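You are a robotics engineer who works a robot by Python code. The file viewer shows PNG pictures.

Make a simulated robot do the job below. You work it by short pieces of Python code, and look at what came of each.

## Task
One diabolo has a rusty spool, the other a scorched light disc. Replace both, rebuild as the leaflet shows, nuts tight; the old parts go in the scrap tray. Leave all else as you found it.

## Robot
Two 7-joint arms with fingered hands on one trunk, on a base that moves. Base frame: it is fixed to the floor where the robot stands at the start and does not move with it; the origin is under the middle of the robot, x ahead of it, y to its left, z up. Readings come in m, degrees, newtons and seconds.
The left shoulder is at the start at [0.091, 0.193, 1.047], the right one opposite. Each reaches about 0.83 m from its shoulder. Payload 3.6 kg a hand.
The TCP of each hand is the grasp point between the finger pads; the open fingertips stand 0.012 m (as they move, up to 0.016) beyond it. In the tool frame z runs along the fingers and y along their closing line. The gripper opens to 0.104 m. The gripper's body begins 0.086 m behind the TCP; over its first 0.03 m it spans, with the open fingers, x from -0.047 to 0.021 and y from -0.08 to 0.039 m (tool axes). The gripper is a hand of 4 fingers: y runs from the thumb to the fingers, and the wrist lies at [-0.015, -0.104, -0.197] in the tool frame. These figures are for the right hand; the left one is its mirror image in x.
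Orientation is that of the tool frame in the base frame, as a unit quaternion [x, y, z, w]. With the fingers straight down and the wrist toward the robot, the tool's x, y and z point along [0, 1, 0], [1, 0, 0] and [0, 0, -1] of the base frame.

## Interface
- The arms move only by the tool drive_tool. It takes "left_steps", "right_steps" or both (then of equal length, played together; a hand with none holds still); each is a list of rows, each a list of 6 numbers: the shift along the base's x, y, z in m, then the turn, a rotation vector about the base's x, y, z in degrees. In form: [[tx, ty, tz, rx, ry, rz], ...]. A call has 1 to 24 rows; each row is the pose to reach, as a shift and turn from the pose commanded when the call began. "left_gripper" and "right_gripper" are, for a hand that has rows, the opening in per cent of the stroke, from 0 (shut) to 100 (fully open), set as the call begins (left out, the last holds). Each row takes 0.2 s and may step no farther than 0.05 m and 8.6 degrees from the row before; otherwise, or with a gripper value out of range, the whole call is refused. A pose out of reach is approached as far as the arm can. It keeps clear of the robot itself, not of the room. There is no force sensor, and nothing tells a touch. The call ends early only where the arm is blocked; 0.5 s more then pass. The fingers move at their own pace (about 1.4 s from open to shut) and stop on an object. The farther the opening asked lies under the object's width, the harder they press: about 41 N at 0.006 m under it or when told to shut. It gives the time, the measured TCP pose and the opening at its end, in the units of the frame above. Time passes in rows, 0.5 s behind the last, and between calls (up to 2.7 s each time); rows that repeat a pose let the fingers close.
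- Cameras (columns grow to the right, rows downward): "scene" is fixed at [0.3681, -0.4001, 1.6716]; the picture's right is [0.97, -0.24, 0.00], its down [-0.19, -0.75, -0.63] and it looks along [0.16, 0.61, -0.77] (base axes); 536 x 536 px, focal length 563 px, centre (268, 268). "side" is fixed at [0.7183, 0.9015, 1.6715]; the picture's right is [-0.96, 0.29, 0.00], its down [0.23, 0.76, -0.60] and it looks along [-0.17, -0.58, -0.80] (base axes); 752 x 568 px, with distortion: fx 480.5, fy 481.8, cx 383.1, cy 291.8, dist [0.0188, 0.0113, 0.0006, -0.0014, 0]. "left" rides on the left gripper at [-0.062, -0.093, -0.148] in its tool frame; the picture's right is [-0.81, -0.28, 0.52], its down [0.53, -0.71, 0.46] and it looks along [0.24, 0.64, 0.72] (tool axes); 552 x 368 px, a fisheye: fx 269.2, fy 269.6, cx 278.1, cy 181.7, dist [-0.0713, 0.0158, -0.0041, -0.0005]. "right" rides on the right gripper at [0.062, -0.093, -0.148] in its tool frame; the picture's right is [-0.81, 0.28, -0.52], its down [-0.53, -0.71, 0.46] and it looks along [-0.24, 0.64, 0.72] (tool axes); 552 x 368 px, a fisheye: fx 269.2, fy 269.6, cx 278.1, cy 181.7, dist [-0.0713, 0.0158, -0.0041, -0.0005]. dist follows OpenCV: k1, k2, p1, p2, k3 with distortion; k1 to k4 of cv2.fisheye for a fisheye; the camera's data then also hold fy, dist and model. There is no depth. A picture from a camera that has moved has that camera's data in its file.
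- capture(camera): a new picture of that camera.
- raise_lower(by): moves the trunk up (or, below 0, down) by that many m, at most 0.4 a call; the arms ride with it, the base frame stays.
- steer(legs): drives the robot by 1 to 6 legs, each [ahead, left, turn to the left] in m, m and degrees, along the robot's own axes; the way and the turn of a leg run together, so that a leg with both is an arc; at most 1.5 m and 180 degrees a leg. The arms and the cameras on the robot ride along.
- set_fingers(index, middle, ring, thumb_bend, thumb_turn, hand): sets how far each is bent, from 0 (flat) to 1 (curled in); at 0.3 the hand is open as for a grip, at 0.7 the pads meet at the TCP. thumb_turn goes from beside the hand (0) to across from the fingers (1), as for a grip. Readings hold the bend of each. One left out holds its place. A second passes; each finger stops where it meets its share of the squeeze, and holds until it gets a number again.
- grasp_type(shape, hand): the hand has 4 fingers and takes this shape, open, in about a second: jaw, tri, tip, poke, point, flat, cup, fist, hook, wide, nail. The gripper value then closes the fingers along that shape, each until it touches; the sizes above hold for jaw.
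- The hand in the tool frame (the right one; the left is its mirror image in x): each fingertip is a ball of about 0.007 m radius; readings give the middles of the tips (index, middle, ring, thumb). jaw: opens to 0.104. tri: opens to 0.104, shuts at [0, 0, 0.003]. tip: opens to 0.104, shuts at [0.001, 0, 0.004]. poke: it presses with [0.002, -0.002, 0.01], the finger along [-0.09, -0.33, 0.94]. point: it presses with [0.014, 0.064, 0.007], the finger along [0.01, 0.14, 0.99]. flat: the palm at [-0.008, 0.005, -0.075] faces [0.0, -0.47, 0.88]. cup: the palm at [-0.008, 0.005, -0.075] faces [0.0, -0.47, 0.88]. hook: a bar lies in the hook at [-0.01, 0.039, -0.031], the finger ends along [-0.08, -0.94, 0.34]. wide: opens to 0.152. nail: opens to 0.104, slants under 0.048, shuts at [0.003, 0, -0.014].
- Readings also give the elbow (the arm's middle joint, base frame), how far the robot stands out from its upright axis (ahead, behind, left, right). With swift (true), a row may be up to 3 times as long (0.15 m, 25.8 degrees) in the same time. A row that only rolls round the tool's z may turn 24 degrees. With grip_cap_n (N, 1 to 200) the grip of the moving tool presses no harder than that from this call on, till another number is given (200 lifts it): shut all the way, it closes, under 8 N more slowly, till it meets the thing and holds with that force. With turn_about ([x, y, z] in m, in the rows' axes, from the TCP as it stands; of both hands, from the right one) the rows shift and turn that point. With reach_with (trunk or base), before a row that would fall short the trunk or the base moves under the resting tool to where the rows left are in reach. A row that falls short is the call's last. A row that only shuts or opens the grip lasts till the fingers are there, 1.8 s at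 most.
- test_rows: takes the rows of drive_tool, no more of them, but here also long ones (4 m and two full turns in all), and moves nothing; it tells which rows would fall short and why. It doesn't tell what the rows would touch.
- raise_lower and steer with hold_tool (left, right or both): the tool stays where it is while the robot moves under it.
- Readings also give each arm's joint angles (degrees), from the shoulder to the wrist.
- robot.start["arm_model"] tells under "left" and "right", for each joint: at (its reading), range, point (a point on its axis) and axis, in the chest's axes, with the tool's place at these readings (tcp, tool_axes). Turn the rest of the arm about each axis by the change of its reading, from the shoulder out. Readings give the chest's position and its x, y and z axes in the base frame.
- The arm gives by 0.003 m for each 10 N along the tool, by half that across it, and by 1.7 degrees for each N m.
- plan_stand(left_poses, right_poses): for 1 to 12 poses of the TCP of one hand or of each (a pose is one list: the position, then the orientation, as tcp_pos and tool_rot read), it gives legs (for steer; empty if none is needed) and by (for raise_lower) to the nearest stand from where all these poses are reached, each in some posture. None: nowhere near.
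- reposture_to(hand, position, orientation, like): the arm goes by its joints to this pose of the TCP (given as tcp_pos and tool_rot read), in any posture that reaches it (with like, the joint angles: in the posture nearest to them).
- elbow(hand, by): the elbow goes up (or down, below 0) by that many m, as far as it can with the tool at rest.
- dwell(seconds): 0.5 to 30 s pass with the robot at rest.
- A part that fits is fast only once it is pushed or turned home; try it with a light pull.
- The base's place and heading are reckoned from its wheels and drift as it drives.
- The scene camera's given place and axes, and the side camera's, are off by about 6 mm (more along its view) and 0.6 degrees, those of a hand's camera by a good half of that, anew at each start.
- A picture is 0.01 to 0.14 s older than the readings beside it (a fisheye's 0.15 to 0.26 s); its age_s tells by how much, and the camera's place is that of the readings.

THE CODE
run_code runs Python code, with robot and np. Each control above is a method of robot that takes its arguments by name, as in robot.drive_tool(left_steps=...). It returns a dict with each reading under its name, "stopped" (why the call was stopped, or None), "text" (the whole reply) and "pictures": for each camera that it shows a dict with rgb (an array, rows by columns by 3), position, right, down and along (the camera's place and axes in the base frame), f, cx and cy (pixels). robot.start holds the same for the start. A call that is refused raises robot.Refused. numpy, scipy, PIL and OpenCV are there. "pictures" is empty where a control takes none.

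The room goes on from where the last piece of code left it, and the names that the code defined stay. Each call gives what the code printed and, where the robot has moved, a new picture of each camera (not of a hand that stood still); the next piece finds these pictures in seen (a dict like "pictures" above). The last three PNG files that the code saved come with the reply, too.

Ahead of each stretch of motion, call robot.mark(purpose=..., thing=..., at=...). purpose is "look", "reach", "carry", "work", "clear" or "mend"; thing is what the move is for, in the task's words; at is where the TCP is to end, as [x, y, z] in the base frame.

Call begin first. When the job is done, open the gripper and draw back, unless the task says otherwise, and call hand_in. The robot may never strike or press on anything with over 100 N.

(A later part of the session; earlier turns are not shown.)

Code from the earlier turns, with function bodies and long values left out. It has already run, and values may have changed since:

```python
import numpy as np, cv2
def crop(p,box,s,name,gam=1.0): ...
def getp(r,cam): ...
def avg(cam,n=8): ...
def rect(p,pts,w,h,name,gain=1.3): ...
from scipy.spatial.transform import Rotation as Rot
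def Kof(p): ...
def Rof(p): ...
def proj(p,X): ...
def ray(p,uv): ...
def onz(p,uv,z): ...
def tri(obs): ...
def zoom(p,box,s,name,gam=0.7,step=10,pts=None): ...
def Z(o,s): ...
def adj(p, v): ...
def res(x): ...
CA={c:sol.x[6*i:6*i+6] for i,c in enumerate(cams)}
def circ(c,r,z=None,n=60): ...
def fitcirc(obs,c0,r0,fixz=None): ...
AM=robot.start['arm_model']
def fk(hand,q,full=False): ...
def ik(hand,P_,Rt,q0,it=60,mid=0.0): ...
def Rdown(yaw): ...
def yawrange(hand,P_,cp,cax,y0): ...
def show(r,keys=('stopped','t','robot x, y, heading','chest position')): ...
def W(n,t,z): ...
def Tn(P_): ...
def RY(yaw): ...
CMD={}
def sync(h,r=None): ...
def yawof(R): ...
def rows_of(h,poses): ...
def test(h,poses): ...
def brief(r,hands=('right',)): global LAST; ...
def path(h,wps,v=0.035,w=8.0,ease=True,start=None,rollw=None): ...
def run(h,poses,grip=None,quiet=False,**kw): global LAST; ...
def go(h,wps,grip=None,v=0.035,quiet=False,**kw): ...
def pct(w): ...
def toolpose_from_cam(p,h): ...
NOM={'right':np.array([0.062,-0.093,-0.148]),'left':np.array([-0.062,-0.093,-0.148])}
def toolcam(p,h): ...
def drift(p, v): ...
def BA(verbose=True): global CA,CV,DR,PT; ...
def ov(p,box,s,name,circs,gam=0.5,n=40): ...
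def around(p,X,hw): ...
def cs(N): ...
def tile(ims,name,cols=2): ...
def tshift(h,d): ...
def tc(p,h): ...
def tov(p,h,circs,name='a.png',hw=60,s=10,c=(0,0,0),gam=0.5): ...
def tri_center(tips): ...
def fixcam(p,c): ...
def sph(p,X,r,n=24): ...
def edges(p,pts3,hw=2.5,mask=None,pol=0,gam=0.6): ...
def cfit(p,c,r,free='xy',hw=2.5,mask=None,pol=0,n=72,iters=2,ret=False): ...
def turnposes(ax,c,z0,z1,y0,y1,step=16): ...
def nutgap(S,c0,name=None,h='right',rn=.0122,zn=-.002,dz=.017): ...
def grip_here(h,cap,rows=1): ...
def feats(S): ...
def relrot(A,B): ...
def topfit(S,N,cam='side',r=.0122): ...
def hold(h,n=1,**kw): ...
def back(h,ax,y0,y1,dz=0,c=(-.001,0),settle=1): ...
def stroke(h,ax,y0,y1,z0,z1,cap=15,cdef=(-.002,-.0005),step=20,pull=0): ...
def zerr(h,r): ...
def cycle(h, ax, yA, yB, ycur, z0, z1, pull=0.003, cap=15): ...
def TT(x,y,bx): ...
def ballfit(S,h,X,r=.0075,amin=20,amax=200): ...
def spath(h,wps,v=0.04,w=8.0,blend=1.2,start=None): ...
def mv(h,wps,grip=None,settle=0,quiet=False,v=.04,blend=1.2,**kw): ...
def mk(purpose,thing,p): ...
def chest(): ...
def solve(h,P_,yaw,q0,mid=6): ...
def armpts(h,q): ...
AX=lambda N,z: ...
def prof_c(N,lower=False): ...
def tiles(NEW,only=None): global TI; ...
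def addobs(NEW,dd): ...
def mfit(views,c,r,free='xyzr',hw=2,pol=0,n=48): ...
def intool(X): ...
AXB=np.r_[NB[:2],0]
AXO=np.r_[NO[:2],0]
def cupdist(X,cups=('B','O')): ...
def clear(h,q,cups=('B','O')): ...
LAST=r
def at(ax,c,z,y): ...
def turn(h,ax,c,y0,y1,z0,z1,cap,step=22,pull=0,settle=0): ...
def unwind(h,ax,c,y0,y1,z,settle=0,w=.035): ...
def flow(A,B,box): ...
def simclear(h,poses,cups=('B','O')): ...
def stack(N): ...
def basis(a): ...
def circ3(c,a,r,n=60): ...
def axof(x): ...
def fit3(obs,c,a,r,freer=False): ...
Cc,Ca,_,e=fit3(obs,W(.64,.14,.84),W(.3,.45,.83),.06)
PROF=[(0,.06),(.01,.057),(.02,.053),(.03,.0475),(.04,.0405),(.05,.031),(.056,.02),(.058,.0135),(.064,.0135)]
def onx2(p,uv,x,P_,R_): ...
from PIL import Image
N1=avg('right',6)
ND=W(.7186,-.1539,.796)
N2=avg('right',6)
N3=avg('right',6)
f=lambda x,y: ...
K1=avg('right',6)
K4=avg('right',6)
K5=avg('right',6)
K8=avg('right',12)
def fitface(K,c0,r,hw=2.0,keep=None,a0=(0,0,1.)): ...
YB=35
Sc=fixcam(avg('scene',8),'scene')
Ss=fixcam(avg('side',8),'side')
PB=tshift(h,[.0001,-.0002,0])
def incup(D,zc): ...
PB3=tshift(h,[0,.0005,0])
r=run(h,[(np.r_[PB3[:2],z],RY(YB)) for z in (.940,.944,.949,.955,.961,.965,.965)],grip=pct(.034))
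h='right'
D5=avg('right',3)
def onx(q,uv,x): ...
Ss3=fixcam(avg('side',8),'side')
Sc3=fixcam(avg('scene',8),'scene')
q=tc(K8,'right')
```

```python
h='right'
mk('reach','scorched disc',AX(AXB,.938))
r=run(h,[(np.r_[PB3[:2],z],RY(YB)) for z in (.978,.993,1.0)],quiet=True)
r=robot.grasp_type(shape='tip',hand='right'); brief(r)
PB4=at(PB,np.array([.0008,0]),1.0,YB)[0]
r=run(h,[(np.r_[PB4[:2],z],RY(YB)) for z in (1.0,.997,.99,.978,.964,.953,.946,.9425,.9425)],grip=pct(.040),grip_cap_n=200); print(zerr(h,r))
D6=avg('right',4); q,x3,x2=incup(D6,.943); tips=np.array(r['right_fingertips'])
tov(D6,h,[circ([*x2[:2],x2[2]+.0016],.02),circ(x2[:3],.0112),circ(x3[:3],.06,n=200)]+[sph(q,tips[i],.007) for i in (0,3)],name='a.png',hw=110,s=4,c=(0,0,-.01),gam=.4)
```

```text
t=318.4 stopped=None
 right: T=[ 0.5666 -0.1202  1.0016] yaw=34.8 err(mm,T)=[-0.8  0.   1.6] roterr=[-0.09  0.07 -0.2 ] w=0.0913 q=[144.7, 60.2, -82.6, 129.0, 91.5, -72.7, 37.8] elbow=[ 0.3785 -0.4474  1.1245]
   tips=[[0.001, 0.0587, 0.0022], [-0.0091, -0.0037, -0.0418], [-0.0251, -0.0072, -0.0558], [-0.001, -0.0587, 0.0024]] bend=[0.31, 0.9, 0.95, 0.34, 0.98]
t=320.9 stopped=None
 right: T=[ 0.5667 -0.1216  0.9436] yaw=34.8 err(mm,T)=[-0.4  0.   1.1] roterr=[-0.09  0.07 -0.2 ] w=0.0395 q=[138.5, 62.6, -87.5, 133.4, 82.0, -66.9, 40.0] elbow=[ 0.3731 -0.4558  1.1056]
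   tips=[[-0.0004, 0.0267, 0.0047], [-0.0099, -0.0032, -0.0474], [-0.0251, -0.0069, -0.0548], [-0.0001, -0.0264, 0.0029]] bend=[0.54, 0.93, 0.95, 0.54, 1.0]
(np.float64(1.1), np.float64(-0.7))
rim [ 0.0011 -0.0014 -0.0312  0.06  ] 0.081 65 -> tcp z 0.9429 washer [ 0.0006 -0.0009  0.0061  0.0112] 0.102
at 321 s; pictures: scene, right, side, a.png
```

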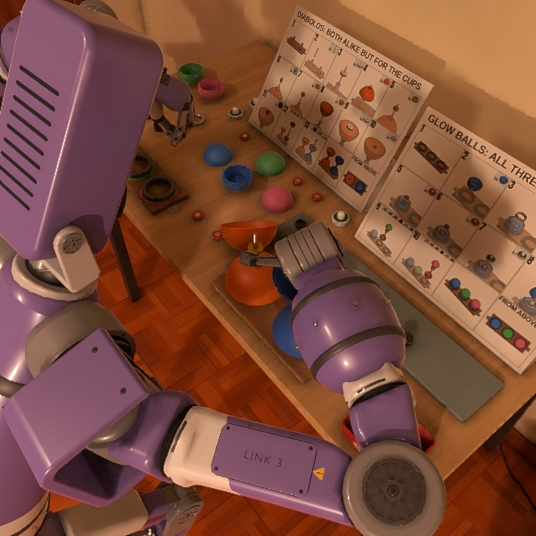

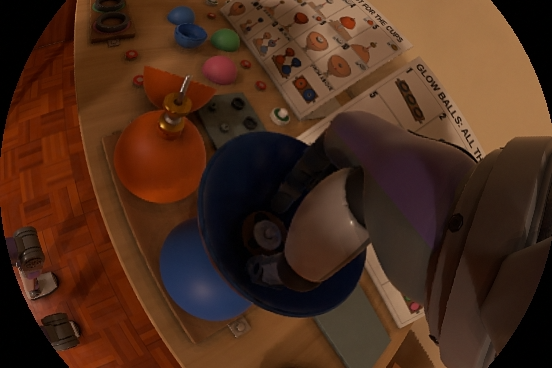

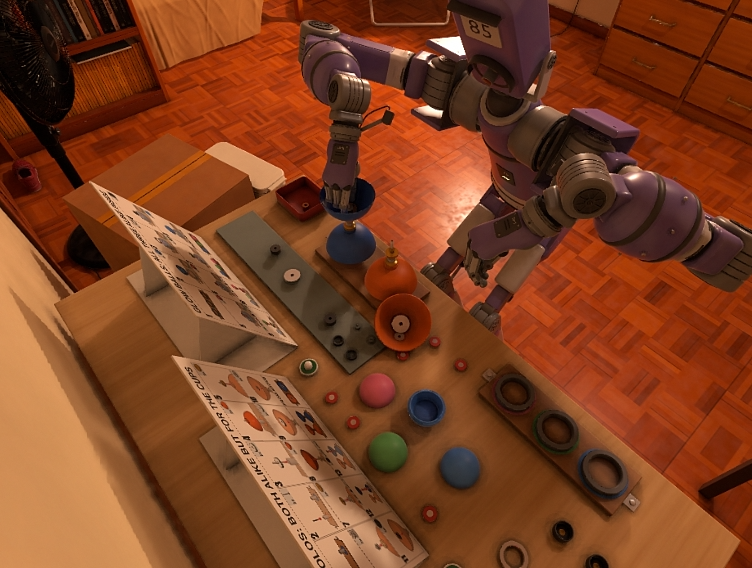

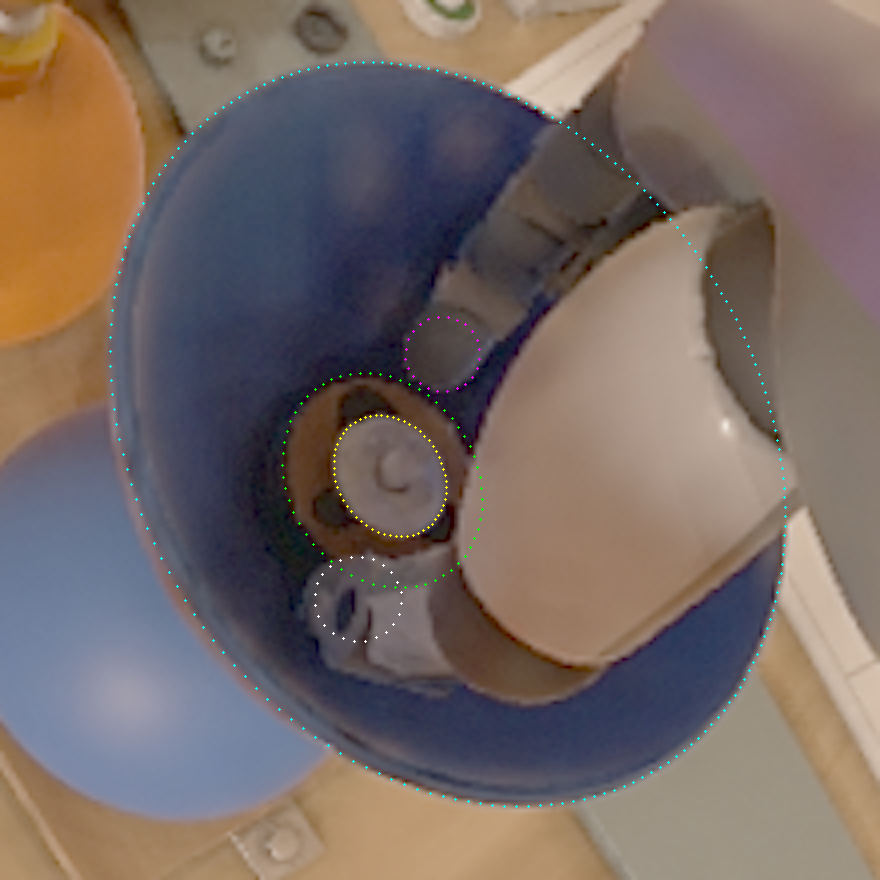

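```python
h='right'
PB5=tshift(h,[.001,-.0006,0])
r=run(h,[(np.r_[PB5[:2],z],RY(YB)) for z in (.940,.9375,.9375,.9375)]); print(zerr(h,r))
D7=avg('right',4); q,x3,x2=incup(D7,.939); tips=np.array(r['right_fingertips'])
tov(D7,h,[circ([*x2[:2],x2[2]+.0016],.02),circ(x2[:3],.0112),circ(x3[:3],.06,n=200)]+[sph(q,tips[i],.007) for i in (0,3)],name='a.png',hw=60,s=8,c=(0,0,0),gam=.4)
```

```text
t=322.2 stopped=None
 right: T=[ 0.564  -0.1214  0.9403] yaw=35.0 err(mm,T)=[-2.  -0.3  2.8] roterr=[ 0.03 -0.32  0.02] w=0.0402 q=[138.2, 63.0, -87.5, 134.2, 81.2, -66.7, 40.5] elbow=[ 0.3735 -0.4567  1.0995]
   tips=[[0.0001, 0.0247, 0.0037], [-0.0099, -0.0032, -0.0474], [-0.0251, -0.0069, -0.0548], [0.0002, -0.0268, 0.0018]] bend=[0.56, 0.93, 0.95, 0.54, 1.0]
(np.float64(2.8), np.float64(2.5))
rim [ 0.0015 -0.0001 -0.0354  0.06  ] 0.206 36 -> tcp z 0.9387 washer [ 0.003  -0.0021  0.0019  0.0112] 0.199
at 322 s; pictures: scene, side, a.png
```

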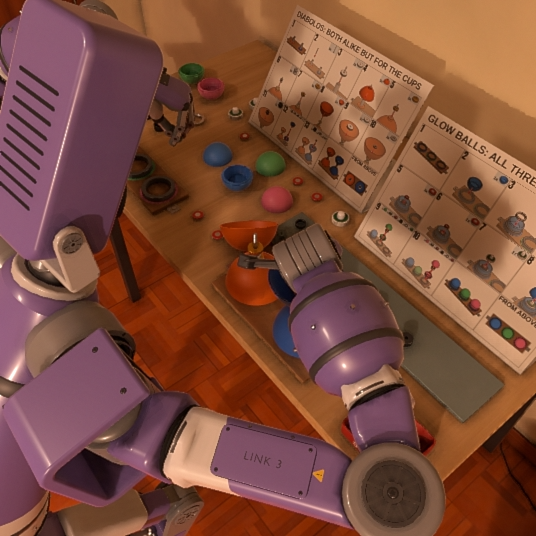

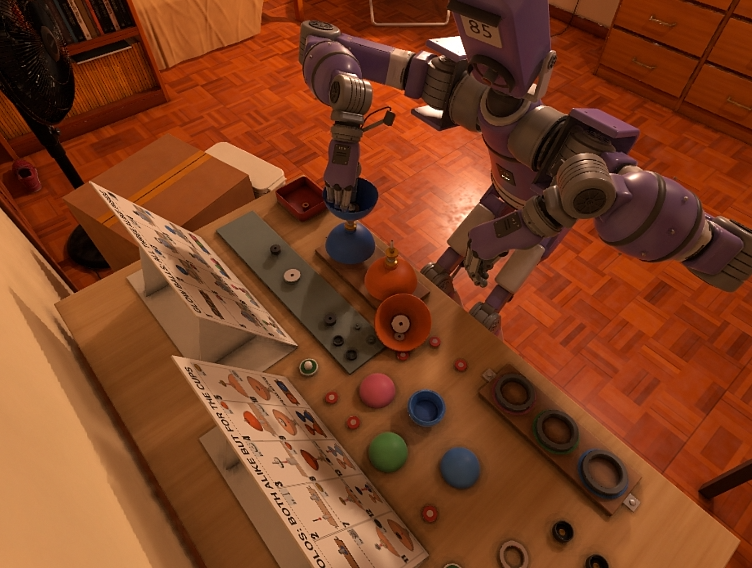

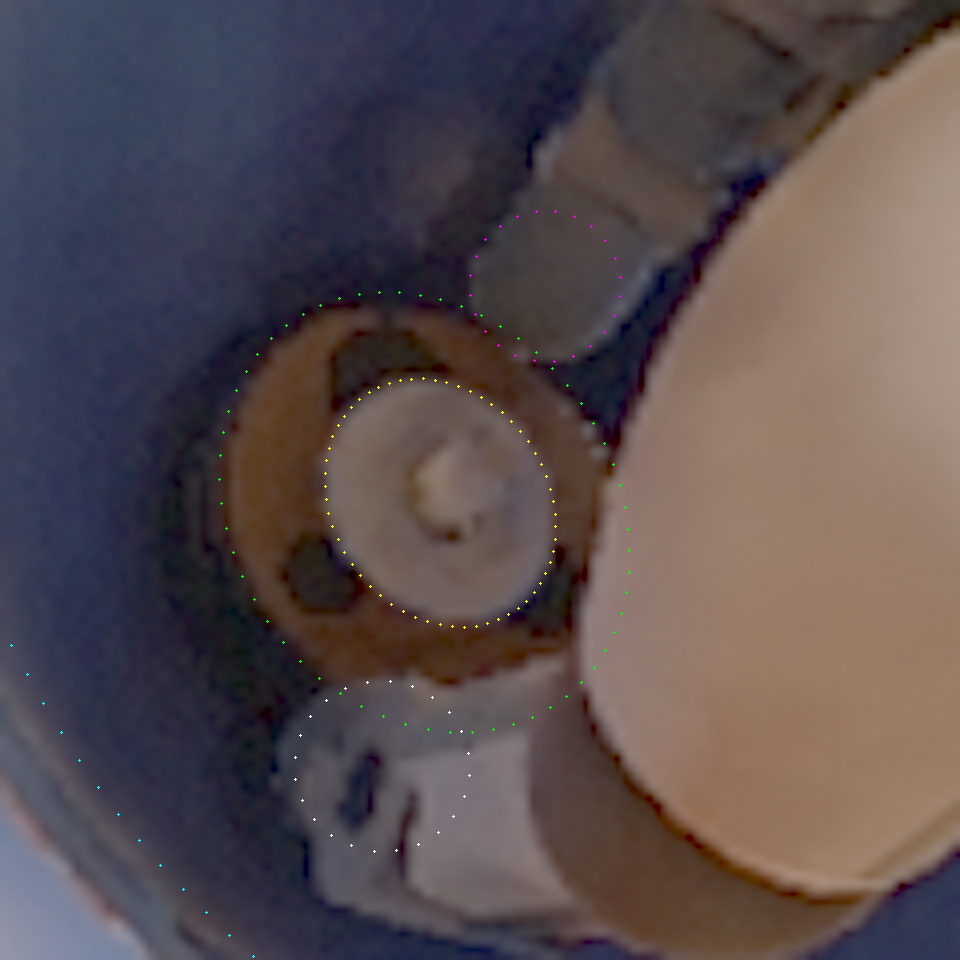

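```python
h='right'
mk('clear','scorched disc',np.r_[PB5[:2],1.02])
r=run(h,[(np.r_[PB5[:2],z],RY(YB)) for z in (.941,.947,.96,.98,1.0,1.015,1.02)]); print(zerr(h,r))
zoom(N1,(225,80,310,185),9,'a.png',gam=.45)
zoom(N3,(235,70,320,170),9,'b.png',gam=.45)
```

```text
t=324.2 stopped=None
 right: T=[ 0.5664 -0.1225  1.0185] yaw=34.9 err(mm,T)=[ 0.3 -1.4 -1.5] roterr=[-0.01  0.16 -0.09] w=0.0405 q=[146.7, 59.8, -81.6, 126.8, 94.5, -74.4, 36.3] elbow=[ 0.3783 -0.4476  1.1317]
   tips=[[-0.0002, 0.028, 0.0036], [-0.0099, -0.0032, -0.0474], [-0.0251, -0.0069, -0.0548], [0.0, -0.0286, 0.0024]] bend=[0.54, 0.93, 0.95, 0.55, 1.0]
(np.float64(-1.5), np.float64(-1.5))
at 324 s; pictures: scene, right, side, a.png, b.png
```

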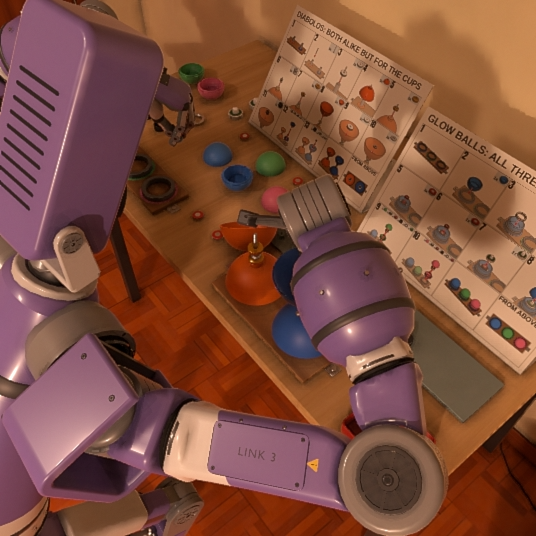

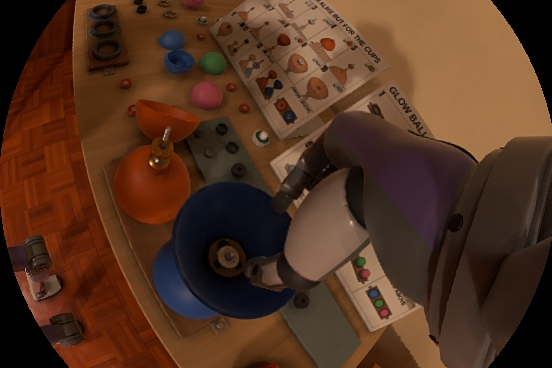

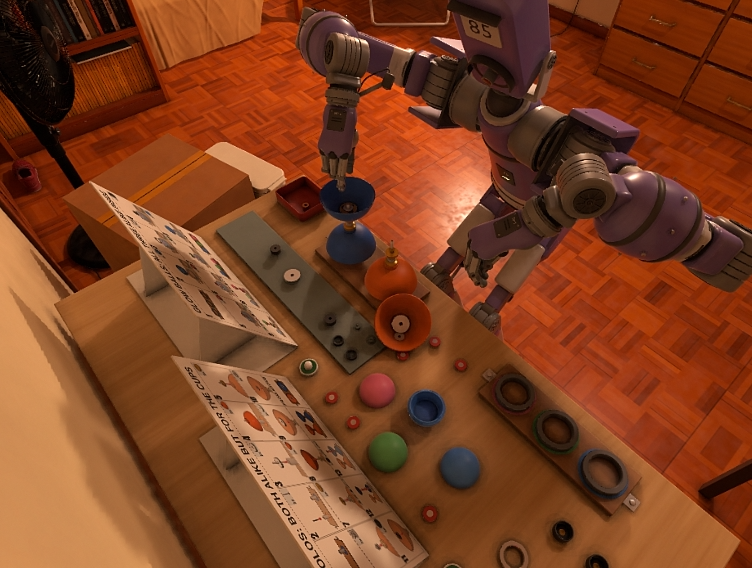

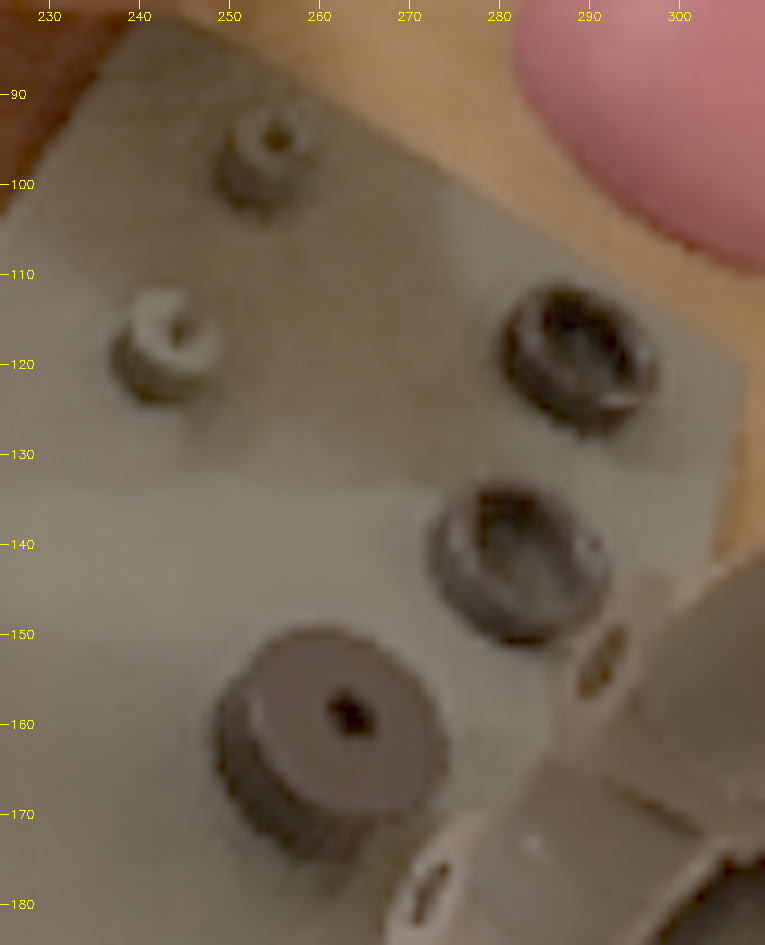

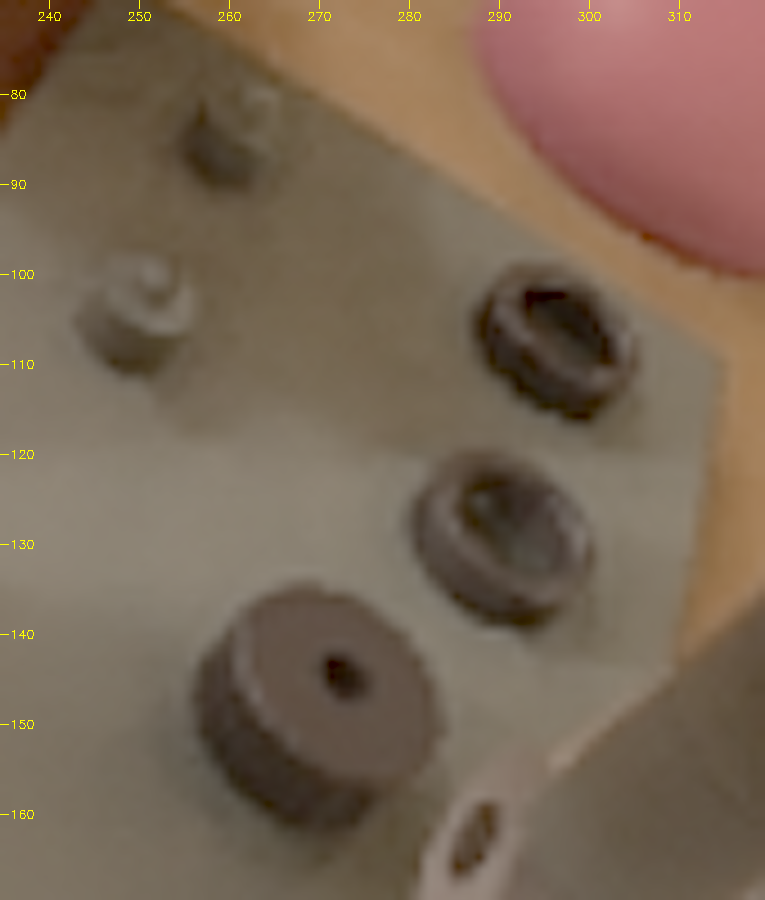

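```python
Ss4=fixcam(avg('side',8),'side'); Sc4=fixcam(avg('scene',8),'scene')
print('blue rest check',flow(Ss,Ss4,(362,185,380,215)),flow(Ss,Ss4,(335,214,362,228)),flow(Ss,Ss4,(325,240,350,268)))
def ortho(p,n0,n1,t0,t1,z,res,name=None):
    tt,nn=np.meshgrid(np.arange(t1,t0,-res),np.arange(n1,n0,-res))
    P=np.array([W(1,0,0),W(0,1,0)])[:,:]; X=nn.reshape(-1,1)*P[0]+tt.reshape(-1,1)*P[1]+np.array([0,0,z])
    uv=proj(p,X).reshape(*nn.shape,2).astype(np.float32)
    im=cv2.remap(p['f32'] if 'f32' in p else p['rgb'].astype(np.float32),uv[...,0],uv[...,1],cv2.INTER_CUBIC)
    im=np.ascontiguousarray((255*np.clip(im/255,0,1)**.65).astype(np.uint8))
    for n in np.arange(np.ceil(n0*20)/20,n1,.05):
        y=int((n1-n)/res); cv2.line(im,(0,y),(im.shape[1],y),(255,255,0),1); cv2.putText(im,'%.2f'%n,(2,y-2),0,.4,(0,255,0),1)
    for t in np.arange(np.ceil(t0*20)/20,t1,.05):
        x=int((t1-t)/res); cv2.line(im,(x,0),(x,im.shape[0]),(255,255,0),1); cv2.putText(im,'%.2f'%t,(x+2,12),0,.4,(0,255,0),1)
    if name: Image.fromarray(im).save(name)
    return im
ortho(Ss4,.44,.95,-.45,.45,.783,.0008,'a.png')
tile([zoom(K5,(262,55,318,111),9,None,gam=.6),zoom(K8,(255,65,311,121),9,None,gam=.6)],'b.png')
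```

```text
blue rest check [ 0.27 -0.04] [ 0.15 -0.11] [0.16 0.04]
at 324 s; pictures: a.png, b.png
```

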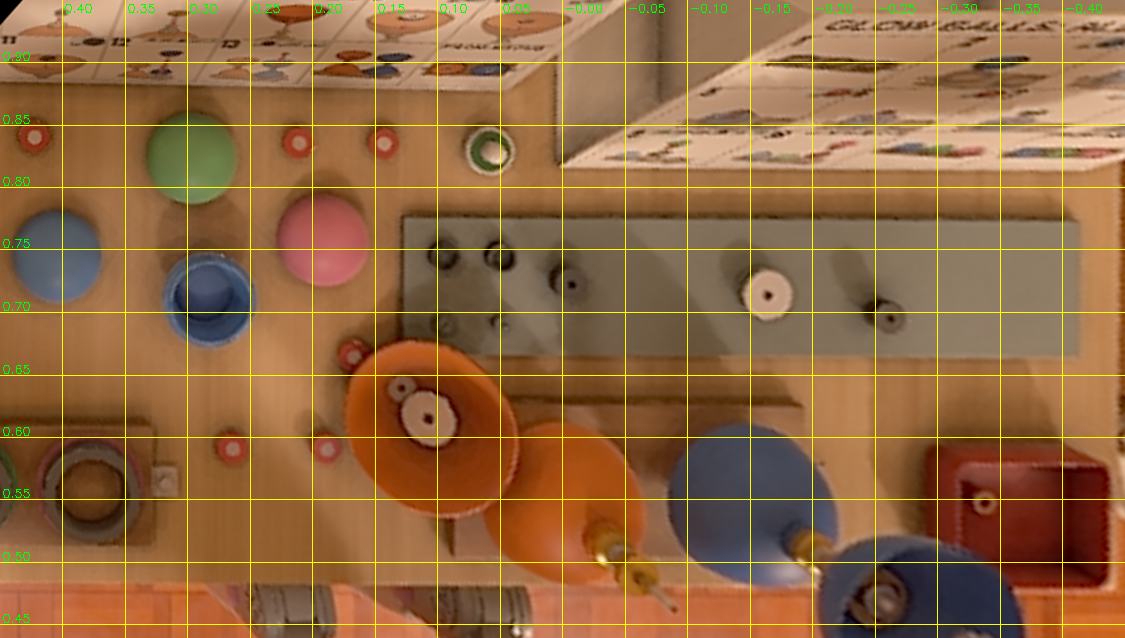

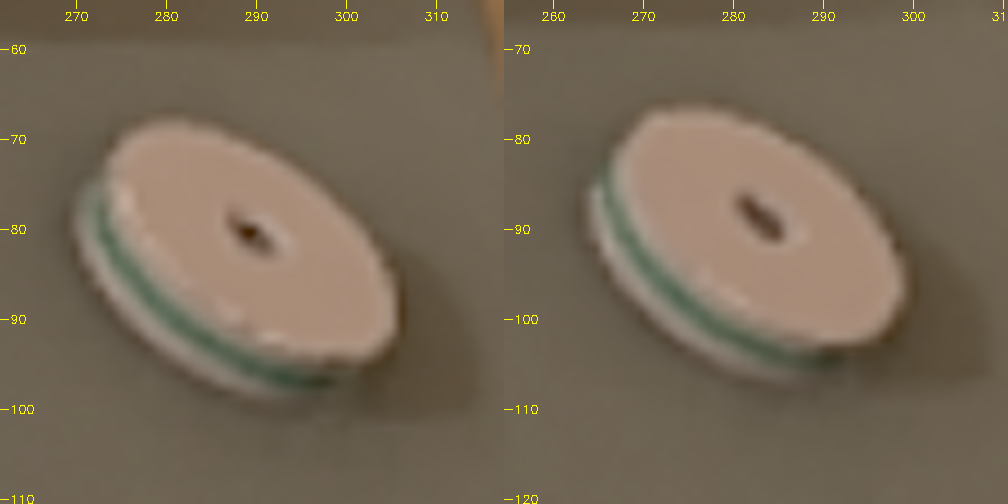

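```python
views=[(adj(K,CA['right']),None) for K in (N1,N2,N3)]
x,e=mfit(views,ND,.0195,'xyzr'); print(Tn(x[:3]),x[3],e)
ims=[]
for K in (K5,K8):
    p=adj(K,CA['right'])
    xx,e,n_=cfit(p,x[:3],.0195,'xy',hw=3,pol=-1); print(Tn(xx[:3]),e)
    ims.append(ov(p,around(p,xx[:3]-[0,0,.004],24),11,None,[circ(xx[:3],.0195),circ(xx[:3]-[0,0,.008],.0195),circ(xx[:3]-[0,0,.011],.0195)],gam=.6))
tile(ims,'a.png')
print(LAST['left_joint angles'],Tn(LAST['left_elbow']))
am=robot.start['arm_model']['left']; print({k:v for k,v in am.items()} if isinstance(am,dict) else am)
print(NOM, CA)
```

```text
[ 0.7232 -0.1529  0.7798] 0.021033823095358426 0.28
[ 0.7221 -0.1527  0.7798] 0.518
[ 0.725  -0.1501  0.7798] 1.09
[147.6, 79.0, -79.9, 123.4, 106.8, -77.4, 9.5] [0.295  0.4957 1.0993]
{'at': [49.31, 106.16, 41.14, 115.22, 110.89, -98.52, 35.54], 'range': [[-66.0, 170.0], [-23.0, 147.0], [-147.0, 147.0], [2.0, 144.0], [-164.0, 164.0], [-115.0, 115.0], [-172.0, 172.0]], 'point': [[0.02, 0.1246, 0.0], [0.02, 0.1926, 0.0], [0.0002, 0.2825, 0.017], [-0.0455, 0.4869, 0.0853], [-0.0416, 0.457, 0.1771], [-0.0219, 0.3444, 0.3361], [0.0305, 0.3444, 0.3196]], 'axis': [[0.0, -1.0, 0.0], [0.6519, 0.0, 0.7583], [0.2111, -0.9605, -0.1815], [0.9774, 0.2096, 0.0272], [-0.1007, 0.5749, -0.812], [-0.1749, -0.8137, -0.5544], [-0.9537, 0.0, 0.3008]], 'slides': [False, False, False, False, False, False, False], 'tcp': [0.1776, 0.3294, 0.2362], 'tool_axes': [[0.0001, 1.0, 0.0001], [0.8142, -0.0001, 0.5806], [0.5806, 0.0, -0.8142]]}
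{'right': array([ 0.062, -0.093, -0.148]), 'left': array([-0.062, -0.093, -0.148])} {'scene': array([-0.0002,  0.0001,  0.0011, -0.0005, -0.0048, -0.0067]), 'side': array([ 0.0013, -0.0004,  0.004 , -0.0007, -0.0004, -0.0019]), 'left': array([-0.0011,  0.0027, -0.0005, -0.0036, -0.0008,  0.0021]), 'right': array([ 0.0029,  0.0009,  0.0015, -0.0014,  0.0015,  0.0029])}
at 324 s; pictures: a.png
```

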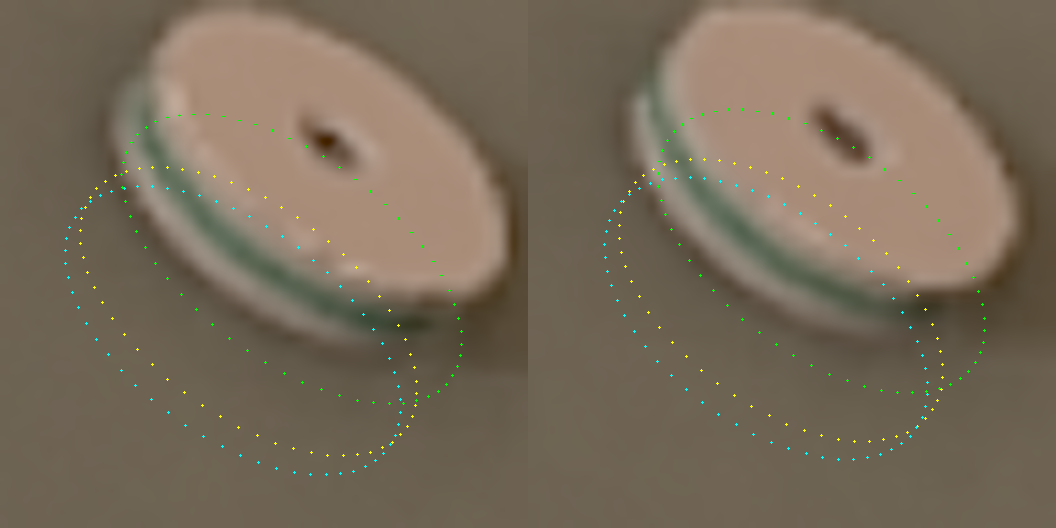

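```python
obs=[(adj(N1,CA['right']),(197.3,315.2)),(adj(N2,CA['right']),(214.5,311.8)),(adj(N3,CA['right']),(203.5,310.8)),(adj(K5,CA['right']),(290,80.3)),(adj(K8,CA['right']),(283.5,88.7))]
X,res=tri(obs); print(Tn(X),res)
ims=[]
for K in (K5,K8):
    p=adj(K,CA['right'])
    xx,e,n_=cfit(p,X,.019,'xy',hw=2,pol=-1); print(Tn(xx[:3]),e)
    ims.append(ov(p,around(p,xx[:3]-[0,0,.004],24),11,None,[circ(xx[:3],.019),circ(xx[:3]-[0,0,.006],.019),circ(xx[:3]-[0,0,.009],.019)],gam=.6))
tile(ims,'a.png')
for K in (N1,N2,N3):
    p=adj(K,CA['right']); xx,e,n_=cfit(p,X,.019,'xyr',hw=2,pol=-1); print(Tn(xx[:3]),xx[3],e)
```

```text
[ 0.7191 -0.1542  0.7955] [array([-1.3, -0.5]), array([ 0.2, -1.4]), array([-3.4, -1.5]), array([2.2, 0.3]), array([1.2, 1.3])]
[ 0.7167 -0.1562  0.7955] 0.188
[ 0.7184 -0.1529  0.7955] 0.229
[ 0.7195 -0.1543  0.7955] 0.019421259471921623 0.153
[ 0.7186 -0.155   0.7955] 0.01910281005092935 0.125
[ 0.7209 -0.1545  0.7955] 0.020507484017150208 0.148
at 324 s; pictures: a.png
```

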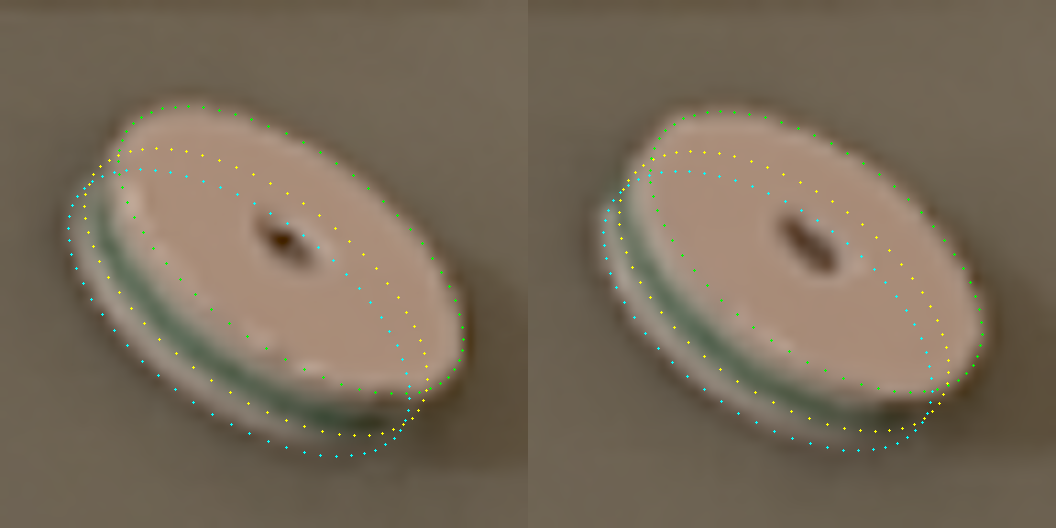

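```python
TB=np.c_[W(1,0,0),W(0,1,0),[0,0,1]]   # T -> base
def unit(v): v=np.array(v,float); return v/np.linalg.norm(v)
def hd(a): return TB@np.array([np.cos(np.radians(a)),np.sin(np.radians(a)),0])
PD=np.array(PROF)
def grasp_in_cup(beta,s=1,d=.018):
    r=np.interp(d,PD[:,0],PD[:,1])-.0013
    al=np.arctan((np.interp(d-.005,PD[:,0],PD[:,1])-np.interp(d+.005,PD[:,0],PD[:,1]))/.01)
    N=np.array([np.cos(al),0,-np.sin(al)]); m=np.array([-np.sin(al),0,-np.cos(al)]); b=np.radians(beta)
    y=-s*N; z=np.cos(b)*m+np.sin(b)*np.array([0,1,0]); Rg=np.c_[np.cross(y,z),y,z]
    return np.array([r,0,-d])-.0035*z,Rg
def cupR(psi,tilt,rho):
    """axis tipped by tilt toward heading psi; pinch at angle rho round the axis from the lowest rim point (90 = left of the pour direction)"""
    f=hd(psi); up=np.array([0,0,1.]); t=np.radians(tilt); a=np.cos(t)*up+np.sin(t)*f; low=np.cos(t)*f-np.sin(t)*up; l=np.cross(a,low)
    x=np.cos(np.radians(rho))*low+np.sin(np.radians(rho))*l
    return np.c_[x,np.cross(a,x),a],low
def tool_of(C,Rc,G): return C+Rc@G[0],Rc@G[1]
HS=np.array([[0,.02,-.02,.018],[0,-.025,-.03,.016],[-.015,.025,-.05,.028],[.002,-.04,-.06,.022],[-.012,.005,-.095,.035],[-.012,-.03,-.12,.035],[-.015,-.07,-.15,.045],[-.015,-.104,-.197,.055],[.062,-.093,-.148,.025]])
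def envd(X,upper=('B',),stands=('B','O')):
    X=np.atleast_2d(X); T_=X@TB; n,t,z=T_.T
    dt=np.sqrt(np.maximum(.475-n,0)**2+np.maximum(-.45-t,0)**2+np.maximum(z-.787,0)**2)
    out={'table':dt}
    for k in stands:
        a=AXB if k=='B' else AXO; r_=np.linalg.norm(X[:,:2]-a[:2],axis=1); best=np.full(len(X),9.)
        L=[(.946,.003),(.93,.003),(.91,.014),(.885,.014),(.868,.025),(.85,.043),(.83,.054),(.815,.06)]+([(.974,.06),(.955,.053),(.935,.041)] if k in upper else [])
        for zz,rr in L: best=np.minimum(best,np.hypot(np.maximum(r_-rr,0),z-zz))
        out[k]=best
    n0=np.where(t<.02,.81,.875); out['leaf']=np.where(z<1.12,(n0+(z-.779)*.3-n)*.95,np.hypot(n0+.1-n,z-1.12))
    out['tray']=np.sqrt(np.maximum(np.abs(n-.544)-.05,0)**2+np.maximum(np.abs(t+.349)-.06,0)**2+np.maximum(z-.813,0)**2)
    b=np.full(len(X),9.)
    for c in[(.755,.19,.779,.04),(.71,.285,.795,.04),(.82,.297,.779,.04),(.745,.40,.779,.04),(.565,.375,.79,.05),(.565,.46,.79,.05)]: b=np.minimum(b,np.linalg.norm(T_-c[:3],axis=1)-c[3])
    out['balls']=b
    return out
def armsph(h,q):
    cp,ca=chest(); p,R,pts,ax=fk(h,q,True); E=cp+ca@pts[3]; Wr=cp+ca@pts[5]; Sh=cp+ca@pts[1]; P_=cp+ca@p; Rt=ca@R; sx=1 if h=='right' else -1
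    f=np.linspace(0,1,11); rad=np.interp(f,[0,.15,.3,.42,.55,.7,.85,1],[.065,.05,.04,.055,.068,.068,.05,.052])
    X=np.r_[P_+(HS[:,:3]*[sx,1,1])@Rt.T,E+np.outer(f,Wr-E),Sh+np.outer(f[3:],E-Sh)]
    return X,np.r_[HS[:,3],rad,np.full(8,.055)],E,Wr
def clr(h,q,upper=('B',),other=True):
    X,r,E,Wr=armsph(h,q); o={k:float((v-r).min()) for k,v in envd(X,upper).items()}
    if other:
        oh='left' if h=='right' else 'right'; Y,r2,_,_=armsph(oh,np.array(LAST[oh+'_joint angles'])); o['arm']=float((np.linalg.norm(X[:,None]-Y[None],axis=2)-r[:,None]-r2[None]).min())
    return o
def trace(h,poses,q0,upper=('B',),mid=1.5,other=True):
    cp,ca=chest(); q=np.array(q0,float); rg=np.array(AM[h]['range']); worst={}; em=0; mg=999; qs=[]
    for p,R in poses:
        q,e=ik(h,ca.T@(p-cp),ca.T@R,q,it=20,mid=mid); em=max(em,e); mg=min(mg,np.min(np.minimum(q-rg[:,0],rg[:,1]-q))); qs.append(q)
        for k,v in clr(h,q,upper,other).items(): worst[k]=min(worst.get(k,9),round(v,3))
    return q,round(em,4),round(mg),worst,np.array(qs)
def lin(a,b,step=10,v=.04):
    rv=Rot.from_matrix(b[1]@a[1].T).as_rotvec(); n=max(1,int(np.ceil(max(np.degrees(np.linalg.norm(rv))/step,np.linalg.norm(b[0]-a[0])/v))))
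    return [(a[0]+(b[0]-a[0])*i/n,Rot.from_rotvec(rv*i/n).as_matrix()@a[1]) for i in range(1,n+1)]
def ang(Ra,Rb): return np.degrees(np.linalg.norm(Rot.from_matrix(Ra@Rb.T).as_rotvec()))
print(Tn(Cc),Tn(Ca))
h='left'; qL=np.array(LAST['left_joint angles'])
for beta in (-35,-45,-55):
  G=grasp_in_cup(beta)
  Rc,_=cupR(53.3,38.7,90); pk=tool_of(Cc,Rc,G)
  q1,e,mg,w,_=trace(h,lin(CMD[h],pk),qL)
  print('beta',beta,'pick z-axis',Tn(pk[1][:,2]),'rot',round(ang(pk[1],CMD[h][1])),np.round(q1),e,mg,w)
  for psi in (40,60,80,100):
    Rp,low=cupR(psi,100,90); Cp=W(.635,.205,.783)-.06*low; pr=tool_of(Cp,Rp,G)
    q2,e,mg,w,_=trace(h,lin(pk,pr),q1); print('   pour',psi,np.round(q2),e,mg,w)
```

```text
[0.6349 0.1329 0.8368] [0.3741 0.5017 0.78  ]
beta -35 pick z-axis [ 0.2549 -0.2153 -0.9427] rot 26 [107.  78. -92. 141.  24. -43.  70.] 0.0 2 {'table': 0.043, 'B': 0.201, 'O': 0.064, 'leaf': 0.261, 'tray': 0.426, 'balls': 0.111, 'arm': 0.266}
   pour 40 [ 98.  74. -81.  87. 156. -60. -20.] 0.0 8 {'table': 0.038, 'B': 0.216, 'O': 0.079, 'leaf': 0.213, 'tray': 0.441, 'balls': 0.021, 'arm': 0.289}
   pour 60 [ 98.  87. -87. 109. 162. -31. -18.] 0.0 2 {'table': 0.038, 'B': 0.215, 'O': 0.078, 'leaf': 0.238, 'tray': 0.44, 'balls': 0.02, 'arm': 0.288}
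   pour 80 [ 127.   94. -121.  128.   17.   -1.  131.] 0.0002 4 {'table': 0.038, 'B': 0.213, 'O': 0.076, 'leaf': 0.258, 'tray': 0.438, 'balls': 0.03, 'arm': 0.286}
   pour 100 [ 83.  89. -84. 143. -18. -39. 171.] 0.0 1 {'table': 0.038, 'B': 0.21, 'O': 0.073, 'leaf': 0.262, 'tray': 0.435, 'balls': 0.053, 'arm': 0.282}
beta -45 pick z-axis [ 0.3189 -0.0532 -0.9463] rot 27 [108.  72. -93. 143.  18. -59.  71.] 0.0226 1 {'table': 0.04, 'B': 0.209, 'O': 0.072, 'leaf': 0.255, 'tray': 0.424, 'balls': 0.104, 'arm': 0.262}
   pour 40 [103.  77. -83.  93. 146. -56. -15.] 0.0 3 {'table': 0.048, 'B': 0.213, 'O': 0.075, 'leaf': 0.217, 'tray': 0.437, 'balls': 0.028, 'arm': 0.273}
   pour 60 [103.  88. -88. 114. 138. -29.   2.] 0.0 2 {'table': 0.048, 'B': 0.211, 'O': 0.074, 'leaf': 0.24, 'tray': 0.436, 'balls': 0.042, 'arm': 0.272}
   pour 80 [ 98.  93. -87. 132.  51. -13.  96.] 0.0071 1 {'table': 0.046, 'B': 0.215, 'O': 0.077, 'leaf': 0.26, 'tray': 0.439, 'balls': 0.046, 'arm': 0.27}
   pour 100 [ 89.  88. -82. 143.   6. -45. 149.] 0.0217 1 {'table': 0.042, 'B': 0.211, 'O': 0.081, 'leaf': 0.255, 'tray': 0.432, 'balls': 0.053, 'arm': 0.265}
beta -55 pick z-axis [ 0.3732  0.1105 -0.9211] rot 31 [108.  65. -95. 143.  12. -76.  71.] 0.0459 1 {'table': 0.035, 'B': 0.192, 'O': 0.08, 'leaf': 0.245, 'tray': 0.399, 'balls': 0.095, 'arm': 0.253}
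   pour 40 [108.  78. -83.  99. 134. -53.  -9.] 0.0116 1 {'table': 0.046, 'B': 0.208, 'O': 0.079, 'leaf': 0.221, 'tray': 0.429, 'balls': 0.036, 'arm': 0.262}
   pour 60 [107.  88. -86. 118. 114. -31.  22.] 0.0222 1 {'table': 0.044, 'B': 0.203, 'O': 0.084, 'leaf': 0.243, 'tray': 0.423, 'balls': 0.053, 'arm': 0.258}
   pour 80 [102.  91. -84. 135.  55. -28.  91.] 0.0308 1 {'table': 0.041, 'B': 0.197, 'O': 0.089, 'leaf': 0.249, 'tray': 0.416, 'balls': 0.063, 'arm': 0.253}
   pour 100 [ 94.  84. -78. 143.  24. -56. 133.] 0.0368 1 {'table': 0.038, 'B': 0.19, 'O': 0.089, 'leaf': 0.245, 'tray': 0.406, 'balls': 0.06, 'arm': 0.245}
at 324 s; pictures: none, as the robot has not moved
```

```python
import time,itertools
def jm(h,q):
    rg=np.array(AM[h]['range']); return np.minimum(q-rg[:,0],rg[:,1]-q)
def okc(w,lim=.015): return min(w.values())>lim
h='left'; t0=time.time(); PICKS=[]
for s,rho,beta in itertools.product((1,-1),(90,120,150,180,-150,-120,-90,-60,60),(-50,-35,-20,0,20,35,50)):
    G=grasp_in_cup(beta,s); Rc,_=cupR(53.3,38.7,rho); pk=tool_of(Cc,Rc,G)
    if ang(pk[1],CMD[h][1])>95 or pk[1][2,2]>-.6: continue
    q1,e,mg,w,_=trace(h,lin(CMD[h],pk,20,.08),qL,other=False)
    if e<.001 and mg>5 and okc(w): PICKS.append((s,rho,beta,G,pk,q1)); print(s,rho,beta,'z',np.round(Tn(pk[1][:,2]),2),'rot',round(ang(pk[1],CMD[h][1])),np.round(q1),mg,min(w.values()),min(w,key=w.get))
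print(time.time()-t0)
```

```text
1 90 -20 z [ 0.15 -0.44 -0.88] rot 32 [110.  82. -96. 133.  42. -21.  61.] 9 0.041 table
1 90 0 z [-0.02 -0.7  -0.71] rot 46 [ 98.  81. -88. 120. 148. -14. -37.] 16 0.036 table
1 120 0 z [ 0.04 -0.54 -0.84] rot 52 [115.  77. -94. 138.  45. -42.  91.] 6 0.055 table
1 120 20 z [ 0.03 -0.8  -0.6 ] rot 65 [104.  83. -94. 132.  43. -13.  95.] 11 0.045 table
1 150 -35 z [-0.28  0.18 -0.94] rot 67 [ 134.   30.  -99.  117.   74. -105.  103.] 10 0.022 O
1 150 -20 z [-0.17 -0.05 -0.98] rot 66 [130.  41. -95. 126.  68. -97. 109.] 10 0.037 O
1 150 0 z [-0.01 -0.36 -0.93] rot 70 [124.  55. -91. 136.  58. -83. 117.] 6 0.043 O
1 180 -20 z [-0.42  0.01 -0.91] rot 93 [ 135.   22. -101.   97.   90. -109.  117.] 6 0.02 O
1 180 0 z [-0.15 -0.2  -0.97] rot 94 [ 132.   33.  -95.  114.   79. -102.  133.] 12 0.022 O
-1 180 -20 z [-0.42  0.01 -0.91] rot 92 [ 115.   25.  -82.   60.  134. -107.  -80.] 8 0.019 O
-1 180 0 z [-0.15 -0.2  -0.97] rot 88 [113.  39. -78.  81. 132. -89. -85.] 24 0.021 O
-1 180 20 z [ 0.13 -0.4  -0.91] rot 87 [110.  52. -77.  97. 132. -70. -96.] 20 0.021 O
-1 180 35 z [ 0.34 -0.51 -0.79] rot 89 [ 105.   61.  -77.  106.  135.  -55. -108.] 18 0.019 O
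-1 180 50 z [ 0.52 -0.59 -0.62] rot 93 [  98.   67.  -76.  113.  143.  -42. -128.] 13 0.017 O
-1 -150 -20 z [-0.64 -0.04 -0.77] rot 73 [ 114.   21.  -82.   45.  137. -105.  -59.] 10 0.027 O
-1 -150 0 z [-0.34 -0.12 -0.93] rot 64 [115.  36. -81.  74. 131. -83. -60.] 26 0.025 O
-1 -150 20 z [-0.   -0.18 -0.98] rot 60 [114.  48. -81.  95. 122. -64. -61.] 22 0.021 O
-1 -150 35 z [ 0.25 -0.21 -0.94] rot 60 [114.  56. -82. 109. 113. -49. -61.] 19 0.018 O
-1 -120 -20 z [-0.77 -0.2  -0.6 ] rot 62 [112.  21. -82.  39. 138. -98. -37.] 17 0.044 table
-1 -120 0 z [-0.53 -0.12 -0.84] rot 47 [115.  34. -83.  67. 128. -80. -34.] 28 0.045 O
-1 -120 20 z [-0.22 -0.03 -0.97] rot 36 [118.  42. -85.  89. 113. -65. -29.] 24 0.04 O
-1 -120 35 z [ 0.03  0.04 -1.  ] rot 35 [120.  46. -87. 103.  97. -57. -22.] 21 0.035 O
-1 -120 50 z [ 0.28  0.11 -0.95] rot 39 [121.  50. -90. 115.  76. -52. -11.] 18 0.03 O
-1 -90 0 z [-0.67 -0.22 -0.71] rot 45 [115.  33. -85.  63. 123. -78.  -8.] 28 0.028 table
-1 -90 20 z [-0.47  0.01 -0.88] rot 29 [120.  36. -88.  78. 107. -72.  -3.] 26 0.032 table
-1 -90 35 z [-0.28  0.18 -0.94] rot 22 [123.  37. -90.  90.  94. -70.   3.] 23 0.034 table
-1 -90 50 z [-0.07  0.34 -0.94] rot 25 [125.  36. -93. 100.  79. -71.   9.] 21 0.033 table
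1.130326747894287
at 324 s; pictures: none, as the robot has not moved
```

```python
def cuppts(C,Rc):
    a=np.linspace(0,2*np.pi,16,endpoint=False); P=[]
    for d,r in PROF: P.append(np.c_[r*np.cos(a),r*np.sin(a),np.full(16,-d)])
    return C+np.concatenate(P)@Rc.T
def pourpose(land,psi,tilt,rho,G,gap=.003,back=.02):
    Rp,low=cupR(psi,tilt,rho); Cp=land-back*hd(psi)-.06*low; P=cuppts(Cp,Rp); Cp=Cp+[0,0,land[2]+gap-P[:,2].min()]
    return tool_of(Cp,Rp,G),Cp,Rp
def upright(ax,zrim,head,G):
    Rc,_=cupR(head,0,0); return tool_of(AX(ax,zrim),Rc,G)
LANDS={'c':W(.645,.228,.779),'a':W(.722,-.07,.787),'e':W(.635,.135,.779)}
t0=time.time(); RES=[]
for s,rho,beta,G,pk,q1 in PICKS:
    best=[]
    for ln,land in LANDS.items():
        for psi in range(-180,180,30):
            for rp in (rho-45,rho-20,rho,rho+20,rho+45):
                a=pourpose(land,psi,60,rp,G,.01); b=pourpose(land,psi,105,rp,G)
                rot=ang(pk[1],a[0][1])
                if rot>100: continue
                if min(v.min() for k,v in envd(cuppts(b[1],b[2])).items() if k!='table')<.008: continue
                if min((v-HS[:,3]).min() for v in envd(b[0][0]+(HS[:,:3]*[-1,1,1])@b[0][1].T).values())<.015: continue
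                up=(pk[0]+[0,0,.05],pk[1]); a2=(a[0][0]+[0,0,.05],a[0][1])
                q,e,mg,w,_=trace(h,[up]+lin(up,a2,25,.1)+[a[0]]+lin(a[0],b[0],23),q1,other=False)
                if e<.001 and mg>6 and okc(w): best.append((round(rot),ln,psi,rp,mg,min(w.values()),q,b[0]))
    ups=[]
    for head in range(-180,180,20):
        u1=upright(AXO,1.02,head,G); u0=upright(AXO,.9735,head,G); rot=ang(pk[1],u1[1])
        if rot>110: continue
        up=(pk[0]+[0,0,.18],pk[1])
        q,e,mg,w,_=trace(h,lin(pk,up,25,.1)+lin(up,u1,25,.1)+[u0],q1,other=False)
        if e<.001 and mg>6 and okc(w): ups.append((head,round(rot),mg))
    best.sort(key=lambda x:x[0]); RES.append((s,rho,beta,best,ups))
    if best and ups: print(s,rho,beta,'\n   pours',[x[:6] for x in best[:4]],'A:',[x[:6] for x in best if x[1]=='a'][:2],'\n   ups',ups)
print(time.time()-t0)
```

```text
1 90 -20 
   pours [(28, 'e', 30, 110, 8, 0.024), (40, 'e', 30, 135, 8, 0.049), (54, 'c', 60, 135, 7, 0.033)] A: [] 
   ups [(40, 108, 7), (60, 90, 7), (80, 73, 7)]
1 90 0 
   pours [(40, 'e', 30, 135, 17, 0.025), (54, 'c', 60, 135, 11, 0.025)] A: [] 
   ups [(60, 90, 17), (80, 73, 19), (100, 57, 19)]
1 120 20 
   pours [(28, 'e', 30, 140, 9, 0.021), (40, 'c', 30, 165, 9, 0.023), (40, 'e', 30, 165, 9, 0.042)] A: [] 
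   ups [(80, 99, 8), (100, 82, 8), (120, 65, 8)]
1 150 0 
   pours [(22, 'c', 60, 150, 9, 0.035), (22, 'e', 60, 150, 9, 0.028), (27, 'c', 60, 130, 7, 0.017), (28, 'e', 30, 170, 8, 0.041)] A: [(56, 'a', 90, 170, 9, 0.018)] 
   ups [(100, 108, 10)]
-1 180 35 
   pours [(54, 'a', 60, 225, 20, 0.027)] A: [(54, 'a', 60, 225, 20, 0.027)] 
   ups [(-180, 65, 23), (-160, 51, 17), (-140, 41, 14), (160, 82, 12)]
-1 180 50 
   pours [(77, 'e', 90, 225, 18, 0.034)] A: [] 
   ups [(-180, 65, 23), (-160, 51, 13), (160, 82, 14)]
-1 -150 35 
   pours [(33, 'a', 60, -130, 26, 0.019), (54, 'c', 60, -105, 13, 0.021), (70, 'e', 120, -150, 15, 0.023), (83, 'e', 120, -130, 19, 0.037)] A: [(33, 'a', 60, -130, 26, 0.019)] 
   ups [(-180, 90, 23), (-160, 73, 17), (-140, 57, 14), (-20, 85, 12), (160, 108, 11)]
-1 -120 35 
   pours [(27, 'a', 60, -140, 27, 0.028), (33, 'c', 60, -100, 11, 0.019), (42, 'a', 90, -120, 33, 0.021), (59, 'e', 120, -140, 17, 0.035)] A: [(27, 'a', 60, -140, 27, 0.028), (42, 'a', 90, -120, 33, 0.021)] 
   ups [(-160, 99, 17), (-140, 82, 14), (-20, 60, 11)]
-1 -120 50 
   pours [(22, 'c', 60, -120, 9, 0.039), (22, 'e', 60, -120, 17, 0.026), (33, 'c', 60, -100, 20, 0.035), (33, 'e', 60, -100, 26, 0.033)] A: [] 
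   ups [(-160, 99, 13)]
-1 -90 35 
   pours [(27, 'c', 60, -110, 15, 0.022), (46, 'a', 60, -135, 27, 0.027), (53, 'e', 120, -135, 18, 0.037), (59, 'e', 120, -110, 26, 0.028)] A: [(46, 'a', 60, -135, 27, 0.027)] 
   ups [(-140, 108, 14), (-20, 42, 11)]
56.55867886543274
at 324 s; pictures: none, as the robot has not moved
```

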